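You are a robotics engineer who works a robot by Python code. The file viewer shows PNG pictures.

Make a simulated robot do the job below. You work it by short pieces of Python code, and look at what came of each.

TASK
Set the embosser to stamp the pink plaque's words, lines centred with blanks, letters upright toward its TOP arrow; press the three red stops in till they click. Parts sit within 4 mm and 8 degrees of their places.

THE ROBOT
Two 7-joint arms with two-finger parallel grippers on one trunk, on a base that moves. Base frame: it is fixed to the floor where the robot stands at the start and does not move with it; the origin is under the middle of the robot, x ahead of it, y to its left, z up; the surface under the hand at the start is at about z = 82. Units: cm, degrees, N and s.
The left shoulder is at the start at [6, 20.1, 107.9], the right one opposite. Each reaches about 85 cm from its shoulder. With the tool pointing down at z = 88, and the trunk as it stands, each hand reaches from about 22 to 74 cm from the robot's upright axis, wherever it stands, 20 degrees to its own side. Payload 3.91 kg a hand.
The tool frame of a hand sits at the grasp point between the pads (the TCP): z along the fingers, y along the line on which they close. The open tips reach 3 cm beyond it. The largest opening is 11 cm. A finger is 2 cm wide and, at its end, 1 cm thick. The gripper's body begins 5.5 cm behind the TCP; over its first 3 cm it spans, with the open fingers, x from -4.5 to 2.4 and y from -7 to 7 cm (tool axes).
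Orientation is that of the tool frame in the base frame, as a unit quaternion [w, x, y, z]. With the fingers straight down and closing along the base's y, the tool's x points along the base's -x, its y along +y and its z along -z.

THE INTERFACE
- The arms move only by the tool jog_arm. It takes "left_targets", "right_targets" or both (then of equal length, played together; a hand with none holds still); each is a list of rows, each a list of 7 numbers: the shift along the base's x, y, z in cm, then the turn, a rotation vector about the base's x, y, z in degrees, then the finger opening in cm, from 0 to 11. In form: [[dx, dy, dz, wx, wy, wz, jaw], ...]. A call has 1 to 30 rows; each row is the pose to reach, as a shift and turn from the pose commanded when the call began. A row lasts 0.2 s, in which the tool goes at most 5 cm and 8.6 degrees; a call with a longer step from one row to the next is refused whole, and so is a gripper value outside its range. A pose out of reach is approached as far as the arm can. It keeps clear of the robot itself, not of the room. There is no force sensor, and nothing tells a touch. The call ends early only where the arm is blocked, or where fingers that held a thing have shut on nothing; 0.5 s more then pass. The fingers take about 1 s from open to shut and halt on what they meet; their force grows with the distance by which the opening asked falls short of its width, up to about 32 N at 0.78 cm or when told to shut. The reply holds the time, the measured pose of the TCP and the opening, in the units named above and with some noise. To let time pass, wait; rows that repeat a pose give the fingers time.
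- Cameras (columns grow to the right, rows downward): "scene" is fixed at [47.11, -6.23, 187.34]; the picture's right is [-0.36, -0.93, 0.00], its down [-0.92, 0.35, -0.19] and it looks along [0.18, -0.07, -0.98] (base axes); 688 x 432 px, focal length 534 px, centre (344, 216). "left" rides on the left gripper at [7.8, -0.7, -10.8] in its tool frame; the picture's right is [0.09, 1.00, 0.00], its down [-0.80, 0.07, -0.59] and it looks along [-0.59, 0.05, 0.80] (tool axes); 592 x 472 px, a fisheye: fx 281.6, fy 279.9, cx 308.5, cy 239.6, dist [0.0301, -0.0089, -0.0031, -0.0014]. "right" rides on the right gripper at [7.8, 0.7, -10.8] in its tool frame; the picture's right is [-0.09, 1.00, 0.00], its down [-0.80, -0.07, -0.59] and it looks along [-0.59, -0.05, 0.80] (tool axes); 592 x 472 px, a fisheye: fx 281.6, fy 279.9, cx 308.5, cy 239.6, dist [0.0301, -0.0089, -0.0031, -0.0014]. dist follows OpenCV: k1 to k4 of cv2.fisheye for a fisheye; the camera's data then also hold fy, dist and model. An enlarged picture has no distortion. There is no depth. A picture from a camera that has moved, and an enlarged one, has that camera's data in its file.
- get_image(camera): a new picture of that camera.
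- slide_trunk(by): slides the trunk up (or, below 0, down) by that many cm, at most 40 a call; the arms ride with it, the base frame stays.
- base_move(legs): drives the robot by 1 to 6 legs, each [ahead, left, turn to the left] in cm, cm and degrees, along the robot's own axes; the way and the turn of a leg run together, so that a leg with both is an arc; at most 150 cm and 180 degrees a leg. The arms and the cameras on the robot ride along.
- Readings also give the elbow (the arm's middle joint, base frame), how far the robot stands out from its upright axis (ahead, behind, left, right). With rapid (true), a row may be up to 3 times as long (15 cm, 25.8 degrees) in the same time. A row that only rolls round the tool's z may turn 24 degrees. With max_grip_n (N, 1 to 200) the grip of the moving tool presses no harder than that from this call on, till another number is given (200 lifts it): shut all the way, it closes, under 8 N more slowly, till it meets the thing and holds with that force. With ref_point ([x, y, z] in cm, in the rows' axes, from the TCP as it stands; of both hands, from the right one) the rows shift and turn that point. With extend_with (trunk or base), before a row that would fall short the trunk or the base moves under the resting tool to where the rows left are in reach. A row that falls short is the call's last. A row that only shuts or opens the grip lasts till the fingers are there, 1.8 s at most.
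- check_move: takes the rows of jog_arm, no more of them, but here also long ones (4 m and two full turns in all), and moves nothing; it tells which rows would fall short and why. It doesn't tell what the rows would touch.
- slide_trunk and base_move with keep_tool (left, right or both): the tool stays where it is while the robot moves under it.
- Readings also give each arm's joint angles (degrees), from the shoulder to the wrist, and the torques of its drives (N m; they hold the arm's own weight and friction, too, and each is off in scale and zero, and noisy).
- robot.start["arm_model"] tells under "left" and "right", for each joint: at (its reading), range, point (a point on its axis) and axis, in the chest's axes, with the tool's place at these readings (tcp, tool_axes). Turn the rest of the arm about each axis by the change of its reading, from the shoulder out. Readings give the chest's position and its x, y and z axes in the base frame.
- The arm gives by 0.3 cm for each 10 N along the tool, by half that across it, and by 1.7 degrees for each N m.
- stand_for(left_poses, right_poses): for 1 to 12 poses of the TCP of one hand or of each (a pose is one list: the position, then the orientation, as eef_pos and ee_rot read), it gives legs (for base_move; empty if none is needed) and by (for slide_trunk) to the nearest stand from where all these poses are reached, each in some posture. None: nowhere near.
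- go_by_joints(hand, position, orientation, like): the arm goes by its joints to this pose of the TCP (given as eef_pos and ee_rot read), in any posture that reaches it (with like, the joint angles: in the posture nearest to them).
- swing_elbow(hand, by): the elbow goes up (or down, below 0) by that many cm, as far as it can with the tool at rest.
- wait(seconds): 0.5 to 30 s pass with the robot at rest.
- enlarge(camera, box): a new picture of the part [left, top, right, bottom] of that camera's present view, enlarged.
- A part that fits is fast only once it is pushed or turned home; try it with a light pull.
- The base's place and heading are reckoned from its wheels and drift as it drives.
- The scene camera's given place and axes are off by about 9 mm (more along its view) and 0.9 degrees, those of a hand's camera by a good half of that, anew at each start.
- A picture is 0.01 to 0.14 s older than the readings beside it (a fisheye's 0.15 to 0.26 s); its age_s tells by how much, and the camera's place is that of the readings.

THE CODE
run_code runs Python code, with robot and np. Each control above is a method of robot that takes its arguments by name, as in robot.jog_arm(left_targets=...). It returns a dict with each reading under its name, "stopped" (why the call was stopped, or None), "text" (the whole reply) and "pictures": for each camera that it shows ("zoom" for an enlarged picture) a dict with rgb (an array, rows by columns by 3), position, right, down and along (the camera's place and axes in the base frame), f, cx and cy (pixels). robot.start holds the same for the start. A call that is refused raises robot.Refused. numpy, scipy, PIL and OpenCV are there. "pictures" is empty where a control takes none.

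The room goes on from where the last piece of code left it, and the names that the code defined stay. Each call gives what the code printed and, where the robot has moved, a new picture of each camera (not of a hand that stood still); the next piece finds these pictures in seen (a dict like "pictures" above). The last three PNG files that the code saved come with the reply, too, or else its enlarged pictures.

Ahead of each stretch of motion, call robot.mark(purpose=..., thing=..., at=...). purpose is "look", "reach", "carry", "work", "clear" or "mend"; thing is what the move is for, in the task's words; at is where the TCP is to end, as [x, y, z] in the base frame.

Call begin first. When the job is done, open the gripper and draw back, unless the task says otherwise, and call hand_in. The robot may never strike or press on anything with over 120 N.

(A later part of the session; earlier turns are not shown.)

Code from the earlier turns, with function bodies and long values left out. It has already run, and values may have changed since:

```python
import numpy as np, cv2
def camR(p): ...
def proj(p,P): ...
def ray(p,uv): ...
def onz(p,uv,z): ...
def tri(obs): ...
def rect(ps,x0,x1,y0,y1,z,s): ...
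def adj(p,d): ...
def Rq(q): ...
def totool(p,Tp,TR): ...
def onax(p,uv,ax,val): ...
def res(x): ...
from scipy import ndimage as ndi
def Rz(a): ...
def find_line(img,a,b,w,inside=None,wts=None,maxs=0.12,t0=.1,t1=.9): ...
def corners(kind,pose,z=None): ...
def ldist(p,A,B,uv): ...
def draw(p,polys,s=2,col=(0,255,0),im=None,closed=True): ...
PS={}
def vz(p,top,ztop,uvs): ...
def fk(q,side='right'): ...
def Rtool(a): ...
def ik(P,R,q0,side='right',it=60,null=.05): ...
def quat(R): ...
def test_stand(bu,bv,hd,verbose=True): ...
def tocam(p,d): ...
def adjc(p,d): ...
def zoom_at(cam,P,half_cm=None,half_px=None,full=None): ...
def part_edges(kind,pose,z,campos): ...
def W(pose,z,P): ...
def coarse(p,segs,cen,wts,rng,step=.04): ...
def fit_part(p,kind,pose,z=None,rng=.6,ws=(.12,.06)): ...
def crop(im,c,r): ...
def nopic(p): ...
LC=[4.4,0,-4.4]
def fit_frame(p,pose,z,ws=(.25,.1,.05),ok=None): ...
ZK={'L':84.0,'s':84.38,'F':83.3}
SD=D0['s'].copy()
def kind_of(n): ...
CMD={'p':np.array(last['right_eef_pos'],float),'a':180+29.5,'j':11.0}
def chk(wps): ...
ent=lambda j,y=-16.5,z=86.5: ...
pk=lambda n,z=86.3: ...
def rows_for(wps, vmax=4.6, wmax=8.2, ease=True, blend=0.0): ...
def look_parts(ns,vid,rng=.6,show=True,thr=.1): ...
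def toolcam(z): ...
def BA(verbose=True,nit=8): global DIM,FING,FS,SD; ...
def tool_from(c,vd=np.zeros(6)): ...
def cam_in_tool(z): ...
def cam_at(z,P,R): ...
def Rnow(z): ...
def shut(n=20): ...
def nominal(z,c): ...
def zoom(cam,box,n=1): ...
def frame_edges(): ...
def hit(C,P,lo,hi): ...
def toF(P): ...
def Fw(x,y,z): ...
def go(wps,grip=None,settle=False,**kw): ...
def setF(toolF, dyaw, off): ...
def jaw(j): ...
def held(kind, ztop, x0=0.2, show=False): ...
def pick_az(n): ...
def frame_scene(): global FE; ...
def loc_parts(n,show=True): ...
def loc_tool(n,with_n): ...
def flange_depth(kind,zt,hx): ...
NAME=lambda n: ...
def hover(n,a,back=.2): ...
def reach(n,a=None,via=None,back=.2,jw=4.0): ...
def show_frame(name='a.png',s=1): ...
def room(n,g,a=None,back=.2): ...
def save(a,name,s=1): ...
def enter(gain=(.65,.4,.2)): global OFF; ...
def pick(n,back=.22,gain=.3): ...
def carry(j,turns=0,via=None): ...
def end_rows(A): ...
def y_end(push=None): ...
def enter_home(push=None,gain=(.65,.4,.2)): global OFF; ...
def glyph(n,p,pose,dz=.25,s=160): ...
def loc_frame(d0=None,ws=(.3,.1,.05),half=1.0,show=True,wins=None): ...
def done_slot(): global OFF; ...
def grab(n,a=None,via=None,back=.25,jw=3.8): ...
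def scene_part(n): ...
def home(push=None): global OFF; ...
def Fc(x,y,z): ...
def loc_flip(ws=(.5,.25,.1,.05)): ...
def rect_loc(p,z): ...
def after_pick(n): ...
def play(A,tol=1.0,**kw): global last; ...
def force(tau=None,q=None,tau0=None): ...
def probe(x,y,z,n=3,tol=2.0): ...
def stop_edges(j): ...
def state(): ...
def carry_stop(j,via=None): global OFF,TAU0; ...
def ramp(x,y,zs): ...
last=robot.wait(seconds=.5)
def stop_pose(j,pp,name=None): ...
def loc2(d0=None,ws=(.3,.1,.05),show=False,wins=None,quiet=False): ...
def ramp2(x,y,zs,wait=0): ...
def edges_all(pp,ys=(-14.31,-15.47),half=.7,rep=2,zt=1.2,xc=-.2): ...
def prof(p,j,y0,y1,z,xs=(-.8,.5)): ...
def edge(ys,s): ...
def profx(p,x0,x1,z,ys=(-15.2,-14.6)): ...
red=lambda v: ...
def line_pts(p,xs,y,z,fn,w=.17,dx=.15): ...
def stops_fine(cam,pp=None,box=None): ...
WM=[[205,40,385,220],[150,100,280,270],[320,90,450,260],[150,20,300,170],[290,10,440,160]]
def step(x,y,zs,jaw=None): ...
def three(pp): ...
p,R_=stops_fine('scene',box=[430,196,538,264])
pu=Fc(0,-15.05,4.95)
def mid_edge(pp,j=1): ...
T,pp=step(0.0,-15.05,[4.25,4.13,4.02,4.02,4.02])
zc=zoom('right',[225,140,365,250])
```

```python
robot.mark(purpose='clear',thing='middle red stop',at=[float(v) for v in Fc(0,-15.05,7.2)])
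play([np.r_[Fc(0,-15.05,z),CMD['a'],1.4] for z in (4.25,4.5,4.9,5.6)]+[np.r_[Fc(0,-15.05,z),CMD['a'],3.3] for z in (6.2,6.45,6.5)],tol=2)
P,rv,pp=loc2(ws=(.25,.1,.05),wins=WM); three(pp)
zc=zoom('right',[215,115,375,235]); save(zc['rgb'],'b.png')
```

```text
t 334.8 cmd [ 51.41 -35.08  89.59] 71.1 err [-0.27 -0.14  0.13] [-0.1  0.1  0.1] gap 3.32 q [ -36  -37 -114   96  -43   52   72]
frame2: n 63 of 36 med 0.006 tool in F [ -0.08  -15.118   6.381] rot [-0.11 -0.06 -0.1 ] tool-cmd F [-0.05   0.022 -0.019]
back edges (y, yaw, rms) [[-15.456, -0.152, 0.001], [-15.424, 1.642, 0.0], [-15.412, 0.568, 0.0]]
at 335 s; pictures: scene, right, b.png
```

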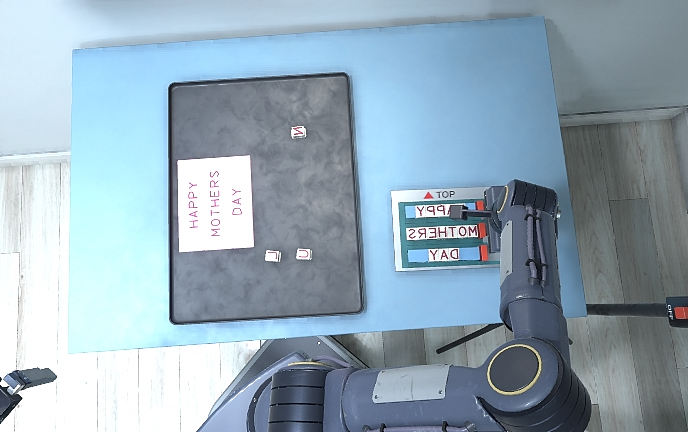

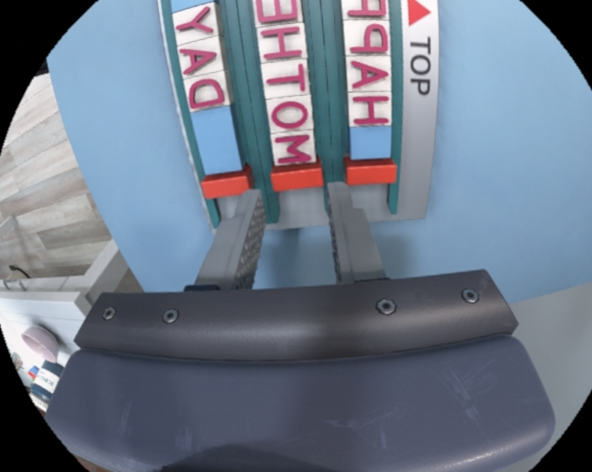

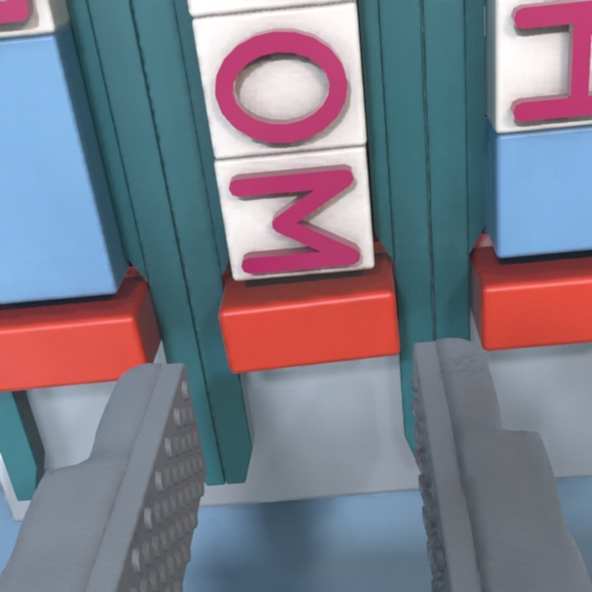

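```python
OFF=np.array([.04,.03,.0]); WM0=WM; WM=None
robot.mark(purpose='mend',thing='top red stop',at=[float(v) for v in Fc(4.48,-14.88,4.0)])
go([(Fc(4.48,-14.88,5.7),CMD['a'],3.3),(Fc(4.48,-14.88,4.72),CMD['a'],3.3)],vmax=2.0,blend=.8,settle=True)
P,rv,pp=loc2(ws=(.3,.2,.1,.05)); TAU0=np.array(last['right_joint torques'])
zc=zoom('right',[225,140,365,250]); save(zc['rgb'],'a.png')
p=dict(pp[0]); p.update({k:zc[k] for k in ('rgb','f','cx','cy')})
FT=np.array([[160,283],[433,260]],float)
print(toF(onz(p,FT,P[2]-3.18)))
```

```text
t 336.3 cmd [ 55.71 -36.3   87.91] 71.1 err [-0.14  0.1   0.1 ] [-0.1  0.1  0.1] gap 3.32 q [ -46  -40 -118   89  -46   54   76]
frame2: n 53 of 34 med 0.009 tool in F [  4.613 -14.748   4.743] rot [-0.03  0.79 -0.02] tool-cmd F [0.173 0.162 0.023]
[[  2.769 -13.903   1.563]
 [  6.334 -13.889   1.563]]
at 336 s; pictures: scene, right, a.png
```

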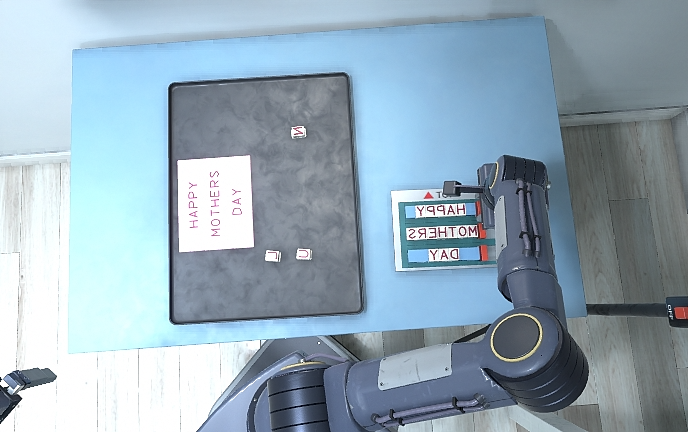

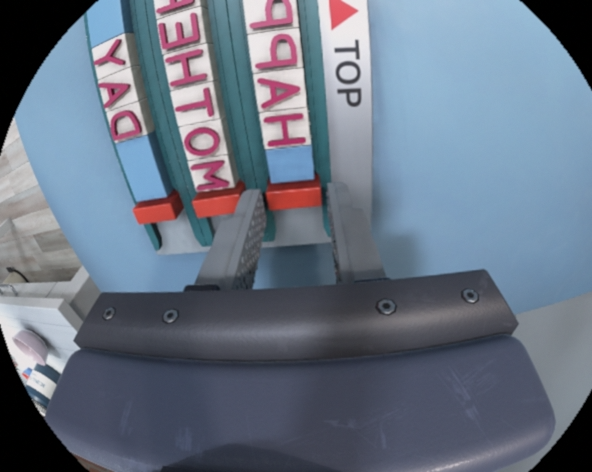

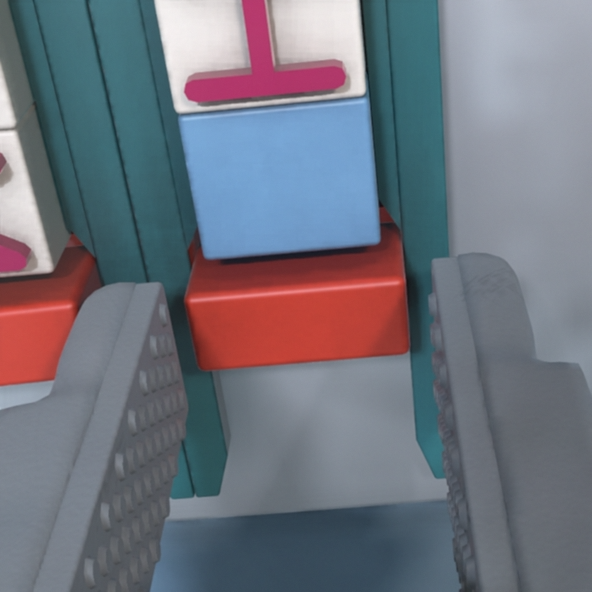

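```python
OFF=np.array([.15,.13,.02])
def two(pp,js=(0,1,2)):
    out=[]; full=nominal(robot.get_image(camera='right')['pictures']['right'],CMD)
    for j,xs in ((0,np.linspace(-1.05,1.05,8)),(1,np.linspace(-1.1,.1,7)),(2,np.linspace(-1.05,1.05,8))):
        if j not in js: continue
        C0=np.array([[1.49,.585,0],[-1.49,.585,0],[-1.49,-.585,0],[1.49,-.585,0]]); x=np.array([LC[j],-14.89,1.2])
        z=zoom_at('right',W(PS['F'],ZK['F'],C0+x),full=full); p=dict(pp[0]); p.update({k:z[k] for k in ('rgb','f','cx','cy')})
        e=line_pts(p,LC[j]+xs,-15.5,1.2,red,w=.35); c=np.polyfit(xs,e,1); out.append([round(float(v),3) for v in (c[1],np.degrees(c[0]),np.std(e-np.polyval(c,xs)))])
    print('back edges (y, yaw, rms)',out)
two(pp)
T,pp=step(4.51,-14.87,[4.6,4.52,4.52])
if 4.43<T[0]<4.6:
    T,pp=step(4.51,-14.87,[4.38,4.22,4.08,4.0,4.0]); two(pp)
zc=zoom('right',[225,140,365,250]); save(zc['rgb'],'b.png')
```

```text
back edges (y, yaw, rms) [[-15.444, 0.456, 0.001], [-15.452, 2.314, 0.001], [-15.487, 1.14, 0.0]]
337.0 aim (4.51, -14.87, 4.52) tool [  4.481 -14.903   4.512] rot [ 0.13  0.76 -0.05] F [ 0.  -0.  -0.8] read z 4.69 gap 3.32
338.1 aim (4.51, -14.87, 4.0) tool [  4.446 -14.96    4.079] rot [ 0.02  0.55 -0.  ] F [ 0.2 -0.3 -0. ] read z 4.15 gap 3.32
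back edges (y, yaw, rms) [[-15.452, 0.352, 0.0], [-15.452, 2.231, 0.001], [-15.484, 1.011, 0.001]]
at 338 s; pictures: scene, right, b.png
```

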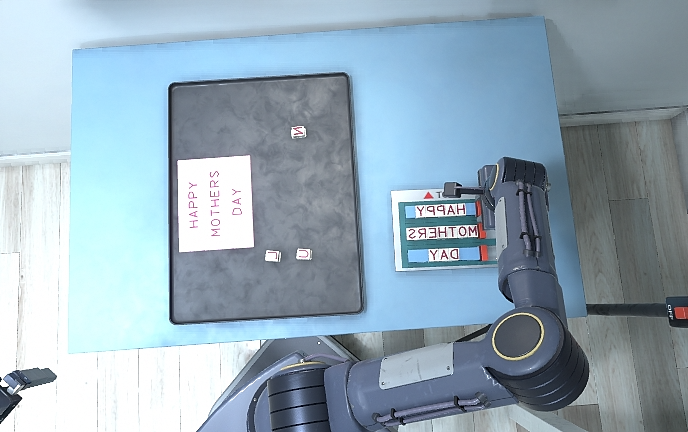

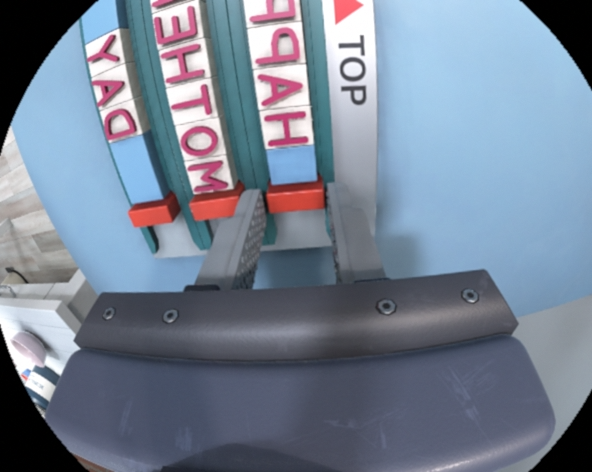

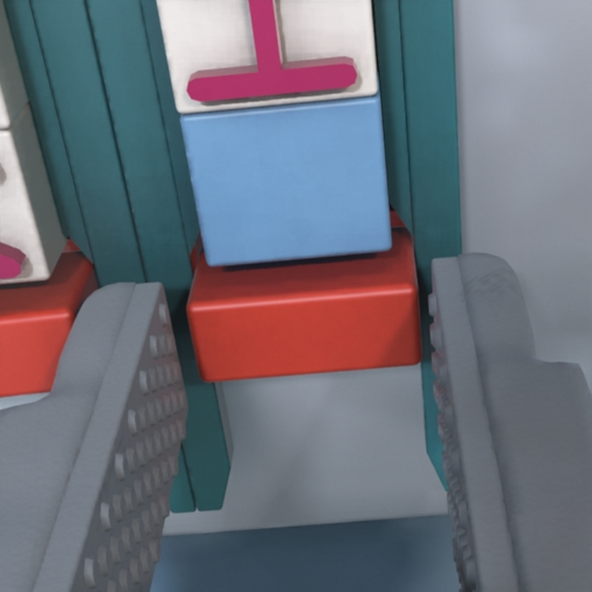

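```python
play([np.r_[CMD['p'],CMD['a'],2.6]]*2,tol=2)
P,rv,pp=loc2(ws=(.25,.1,.05)); two(pp); Z0=toF(P)[0]
T,pp=step(4.54,-14.86,[4.1,4.27,4.43,4.53,4.56,4.56]); two(pp); print(T-Z0)
zc=zoom('right',[225,140,365,250]); save(zc['rgb'],'b.png')
```

```text
t 339.0 cmd [ 55.61 -36.36  87.17] 71.1 err [-0.09 -0.13  0.19] [-0.1  0.1  0.1] gap 2.94 q [ -46  -41 -119   89  -47   54   76]
frame2: n 52 of 34 med 0.008 tool in F [  4.485 -14.984   4.011] rot [0.05 0.66 0.06] tool-cmd F [0.125 0.016 0.031]
back edges (y, yaw, rms) [[-15.443, 0.32, 0.0], [-15.443, 2.269, 0.001], [-15.477, 1.015, 0.0]]
340.3 aim (4.54, -14.86, 4.56) tool [  4.519 -14.928   4.522] rot [0.11 0.89 0.04] F [-0.2 -0.4 -0.9] read z 4.72 gap 2.94
back edges (y, yaw, rms) [[-15.679, 0.429, 0.001], [-15.445, 2.282, 0.0], [-15.48, 1.076, 0.0]]
[0.033 0.057 0.511]
at 340 s; pictures: scene, right, b.png
```

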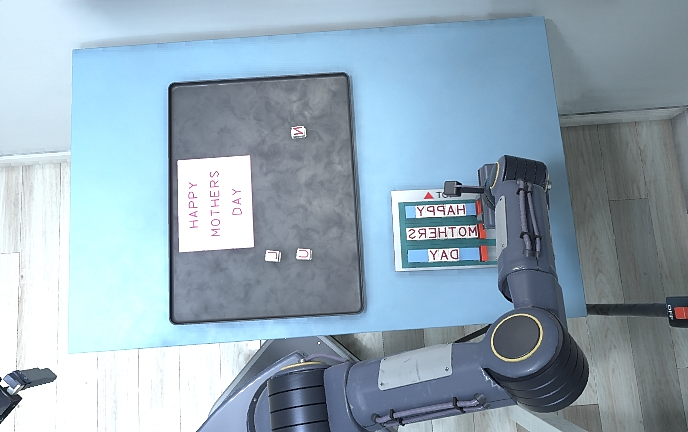

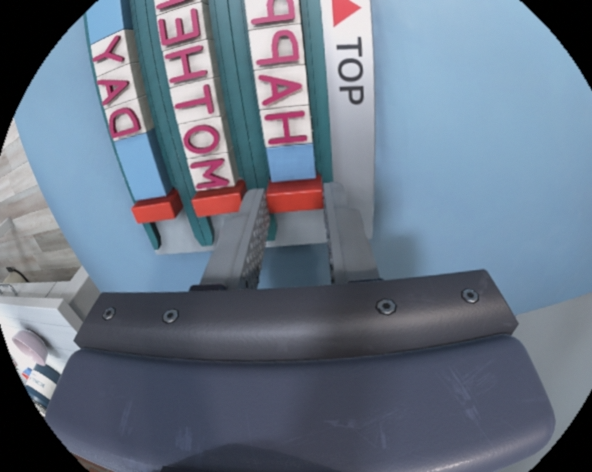

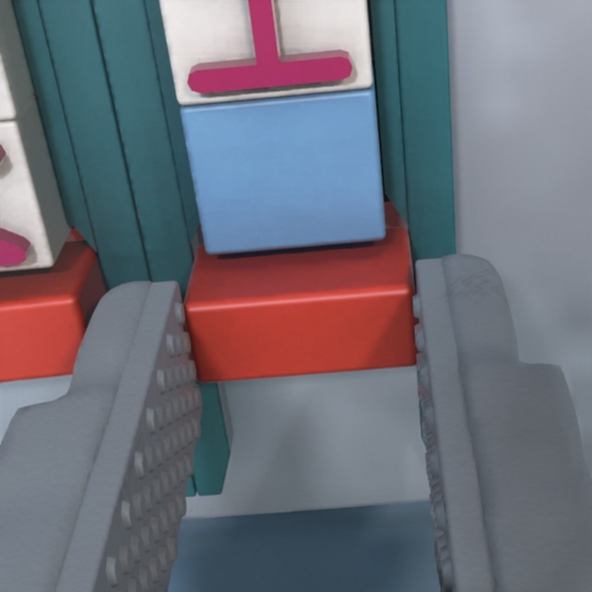

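```python
p=Fc(4.53,-14.89,4.68)
play([np.r_[p,CMD['a'],2.6],np.r_[p,CMD['a'],2.6],np.r_[p,CMD['a'],3.4],np.r_[p,CMD['a'],3.4]],tol=2)
P,rv,pp=loc2(ws=(.25,.1,.05)); two(pp)
zc=zoom('right',[225,140,365,250]); save(zc['rgb'],'b.png')
```

```text
t 341.6 cmd [ 55.62 -36.38  87.85] 71.1 err [-0.02 -0.22  0.33] [0.  0.2 0.1] gap 3.44 q [ -46  -40 -118   89  -46   55   76]
frame2: n 54 of 34 med 0.008 tool in F [  4.609 -14.987   4.719] rot [0.05 0.92 0.11] tool-cmd F [0.229 0.033 0.059]
back edges (y, yaw, rms) [[-15.477, 0.8, 0.001], [-15.45, 2.325, 0.0], [-15.484, 1.125, 0.0]]
at 342 s; pictures: scene, right, b.png
```

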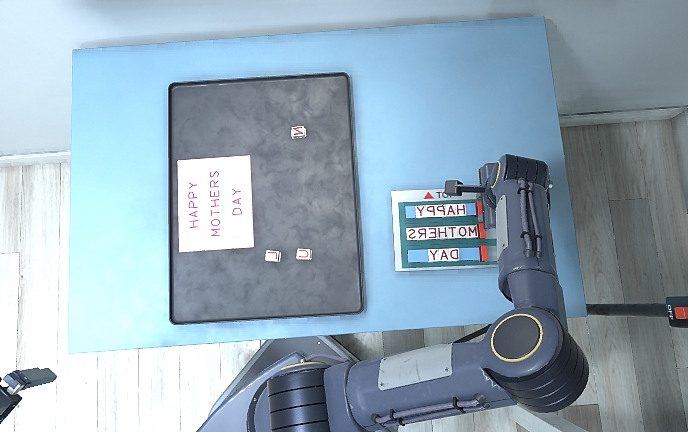

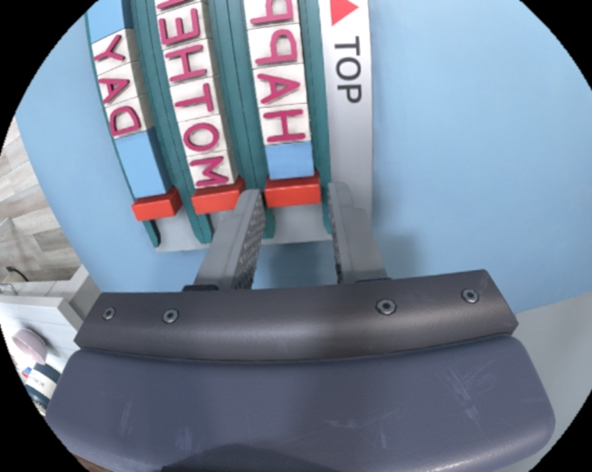

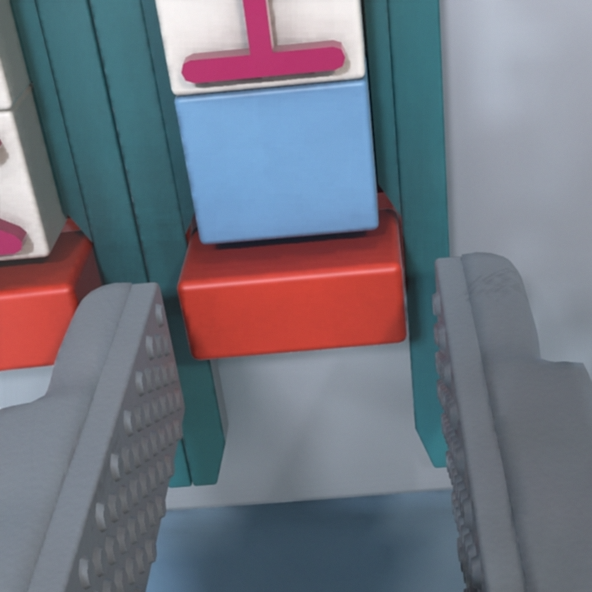

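```python
OFF=np.array([.19,.04,.04])
robot.mark(purpose='work',thing='top red stop',at=[float(v) for v in Fc(4.49,-15.05,4.58)])
pu=Fc(4.5,-15.05,5.05)
play([np.r_[Fc(4.55,-15.0,4.98),CMD['a'],3.4],np.r_[pu,CMD['a'],3.4],np.r_[pu,CMD['a'],1.4]],tol=2)
P,rv,pp=loc2(ws=(.25,.1,.05)); mid_edge(pp,0)
T,pp=step(4.49,-15.05,[4.88,4.72,4.56,4.4,4.27,4.2,4.2,4.2]); mid_edge(pp,0); two(pp,js=(1,2))
zc=zoom('right',[225,140,365,250]); save(zc['rgb'],'b.png')
```

```text
t 343.0 cmd [ 55.53 -36.43  88.2 ] 71.1 err [-0.05 -0.11  0.22] [0.  0.2 0.1] gap 1.43 q [ -46  -40 -118   89  -46   55   75]
frame2: n 55 of 35 med 0.008 tool in F [  4.445 -14.989   5.045] rot [0.05 0.91 0.17] tool-cmd F [0.135 0.101 0.035]
  back edge -15.488 yaw 0.83
344.7 aim (4.49, -15.05, 4.2) tool [  4.416 -14.992   4.441] rot [0.04 0.93 0.17] F [-2.1  1.   7.7] read z 4.61 gap 1.39
  back edge -15.423 yaw 0.86
back edges (y, yaw, rms) [[-15.456, 2.315, 0.0], [-15.486, 1.087, 0.0]]
at 345 s; pictures: scene, right, b.png
```

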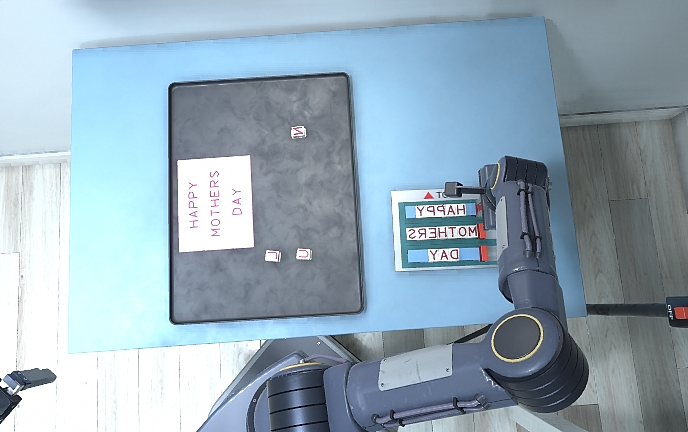

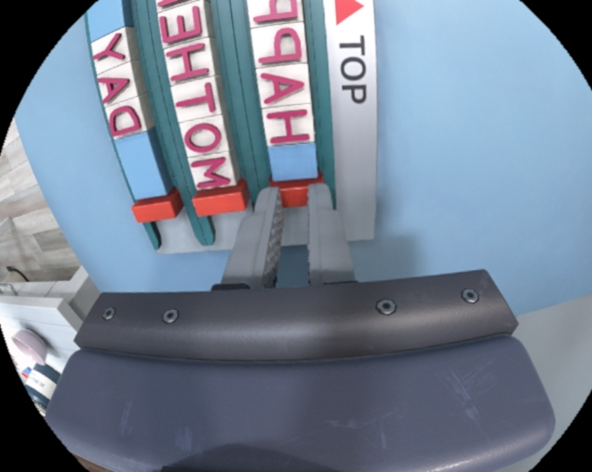

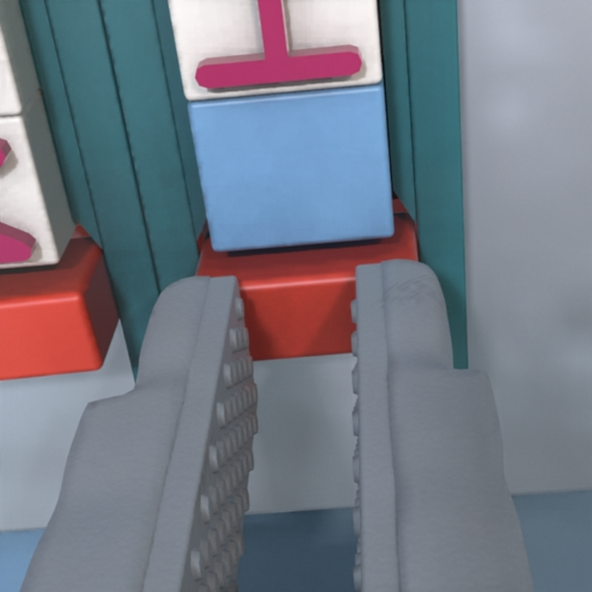

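```python
robot.mark(purpose='clear',thing='top red stop',at=[float(v) for v in Fc(0,-22,18)])
play([np.r_[Fc(4.49,-15.05,z),CMD['a'],1.4] for z in (4.35,4.6,5.0,5.6)]+[np.r_[Fc(*q),CMD['a'],4.5] for q in ((4.3,-15.4,6.5),(4.05,-15.8,7.3),(3.95,-15.95,7.6),(3.95,-15.95,7.6))],tol=2)
P,rv,pp=loc2(ws=(.25,.1,.05)); two(pp)
def scene_stops():
    R=[]
    for box in ([430,196,538,264],[427,194,539,264],[433,195,543,264]):
        p=adj(zoom('scene',box),SD); o=[]
        for j in range(3):
            xs,v=profx(p,LC[j]+1.5-.25,LC[j]+1.5+.25,1.2,ys=(-15.1,-14.5))
            g=np.abs(ndi.gaussian_filter1d(red(v),6,order=1,mode='nearest')); i=g.argmax(); ww=np.clip(g*(np.abs(xs-xs[i])<.08)-.4*g[i],0,None); ex=(ww*xs).sum()/ww.sum()-LC[j]
            X=np.linspace(-1.05,1.05,8); e=line_pts(p,LC[j]+X,-15.45,1.2,red); c=np.polyfit(X,e,1)
            o.append([ex,c[1],np.degrees(c[0]),np.std(e-np.polyval(c,X))])
        R.append(o)
    print('x edge, back edge, yaw, rms\n',np.mean(R,0),'\nspread',np.std(R,0).max(0)); return p
p=scene_stops(); save(p['rgb'],'a.png')
```

```text
t 346.4 cmd [ 54.72 -37.1   90.75] 71.1 err [-0.23 -0.03  0.11] [0.2 0.1 0.1] gap 4.52 q [ -42  -38 -115   88  -43   58   72]
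frame2: n 54 of 36 med 0.011 tool in F [  3.874 -15.848   7.338] rot [0.41 0.56 0.02] tool-cmd F [ 0.114  0.142 -0.222]
back edges (y, yaw, rms) [[-15.416, 0.4, 0.001], [-15.423, 1.903, 0.0], [-15.425, 0.732, 0.001]]
x edge, back edge, yaw, rms
 [[  1.459 -15.416   0.247   0.001]
 [  1.456 -15.412   1.569   0.001]
 [  1.451 -15.404   0.457   0.001]] 
spread [0.004 0.003 0.041 0.   ]
at 346 s; pictures: scene, right, a.png
```

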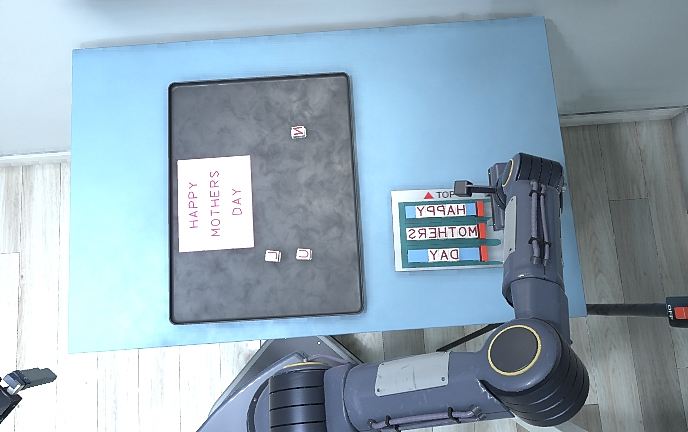

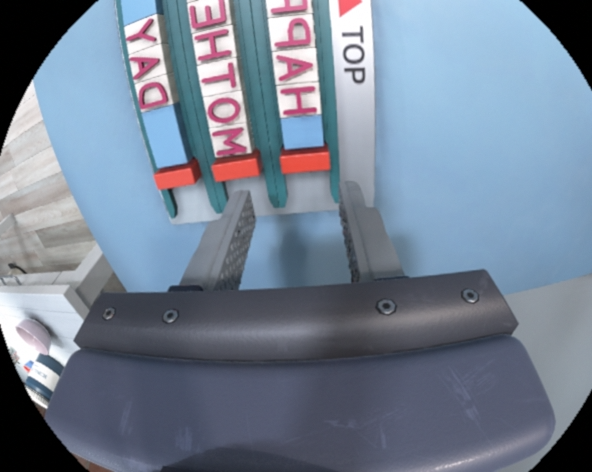

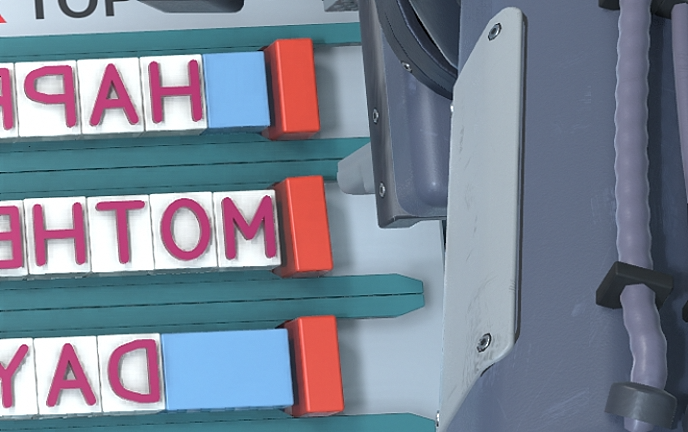

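```python
tgt=Fc(0,-22,20)
robot.mark(purpose='clear',thing='embosser',at=[float(v) for v in tgt])
go([(tgt,CMD['a'],11.0)],vmax=3.5,settle=True)
frame_scene()
p=scene_stops()
zs=zoom('scene',[370,178,530,278]); save(zs['rgb'],'a.png'); save(np.ascontiguousarray(zs['rgb'][:,::-1]),'b.png')
zs=zoom('scene',[600,270,688,350]); save(zs['rgb'],'c.png')
```

```text
t 348.4 cmd [ 49.03 -41.56 103.15] 71.1 err [-0.07  0.03  0.16] [0.2 0.1 0.1] gap 10.97 q [ -28  -32 -105   75  -33   75   56]
scene frame [-0.022  0.009 -0.117] from home [-0.054  1.669 -1.714] 30 0.016
x edge, back edge, yaw, rms
 [[  1.513 -15.41    0.428   0.001]
 [  1.509 -15.416   1.673   0.001]
 [  1.504 -15.416   0.563   0.001]] 
spread [0.004 0.003 0.035 0.   ]
at 348 s; pictures: scene, right, a.png, b.png, c.png
```

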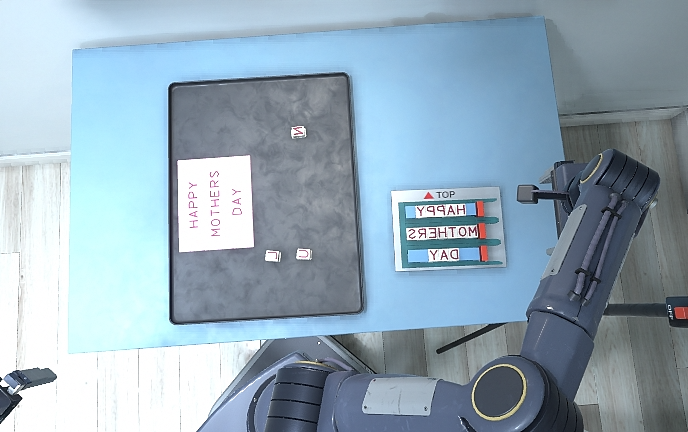

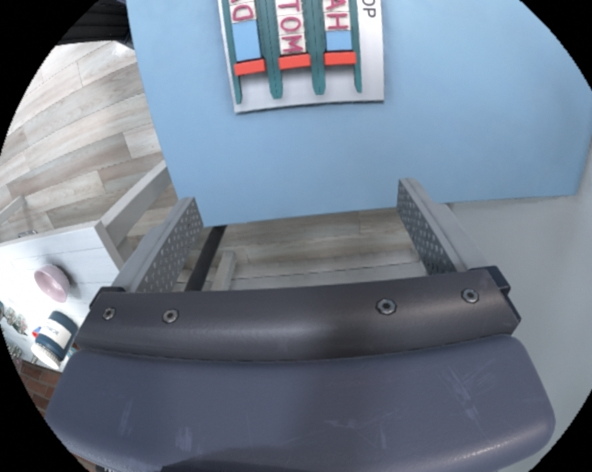

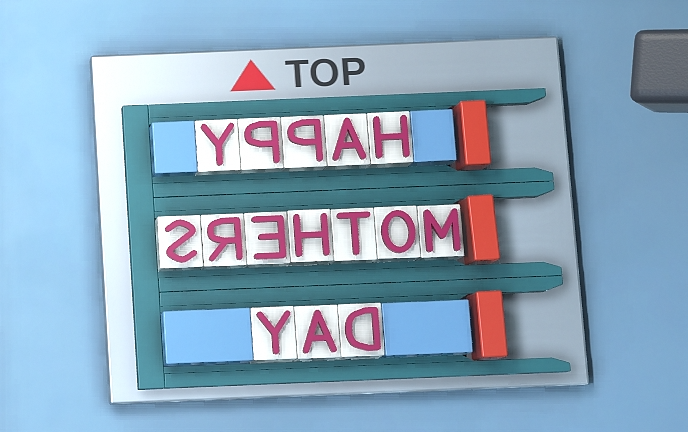

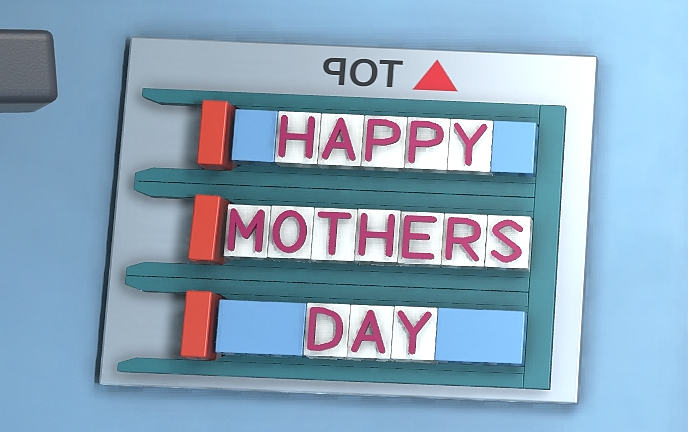

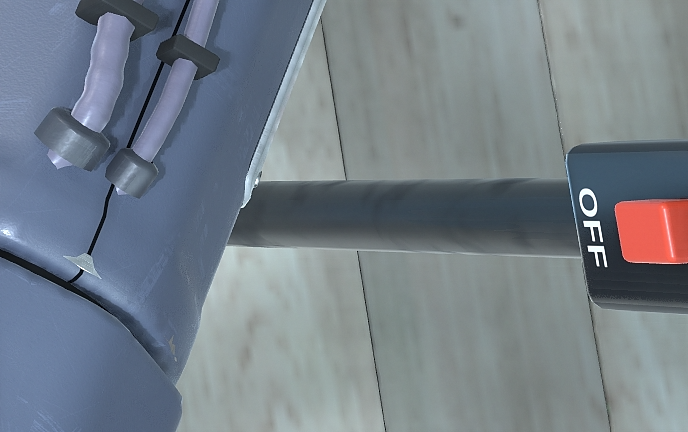

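Request:
hand_in()

```text
Handed in.
```

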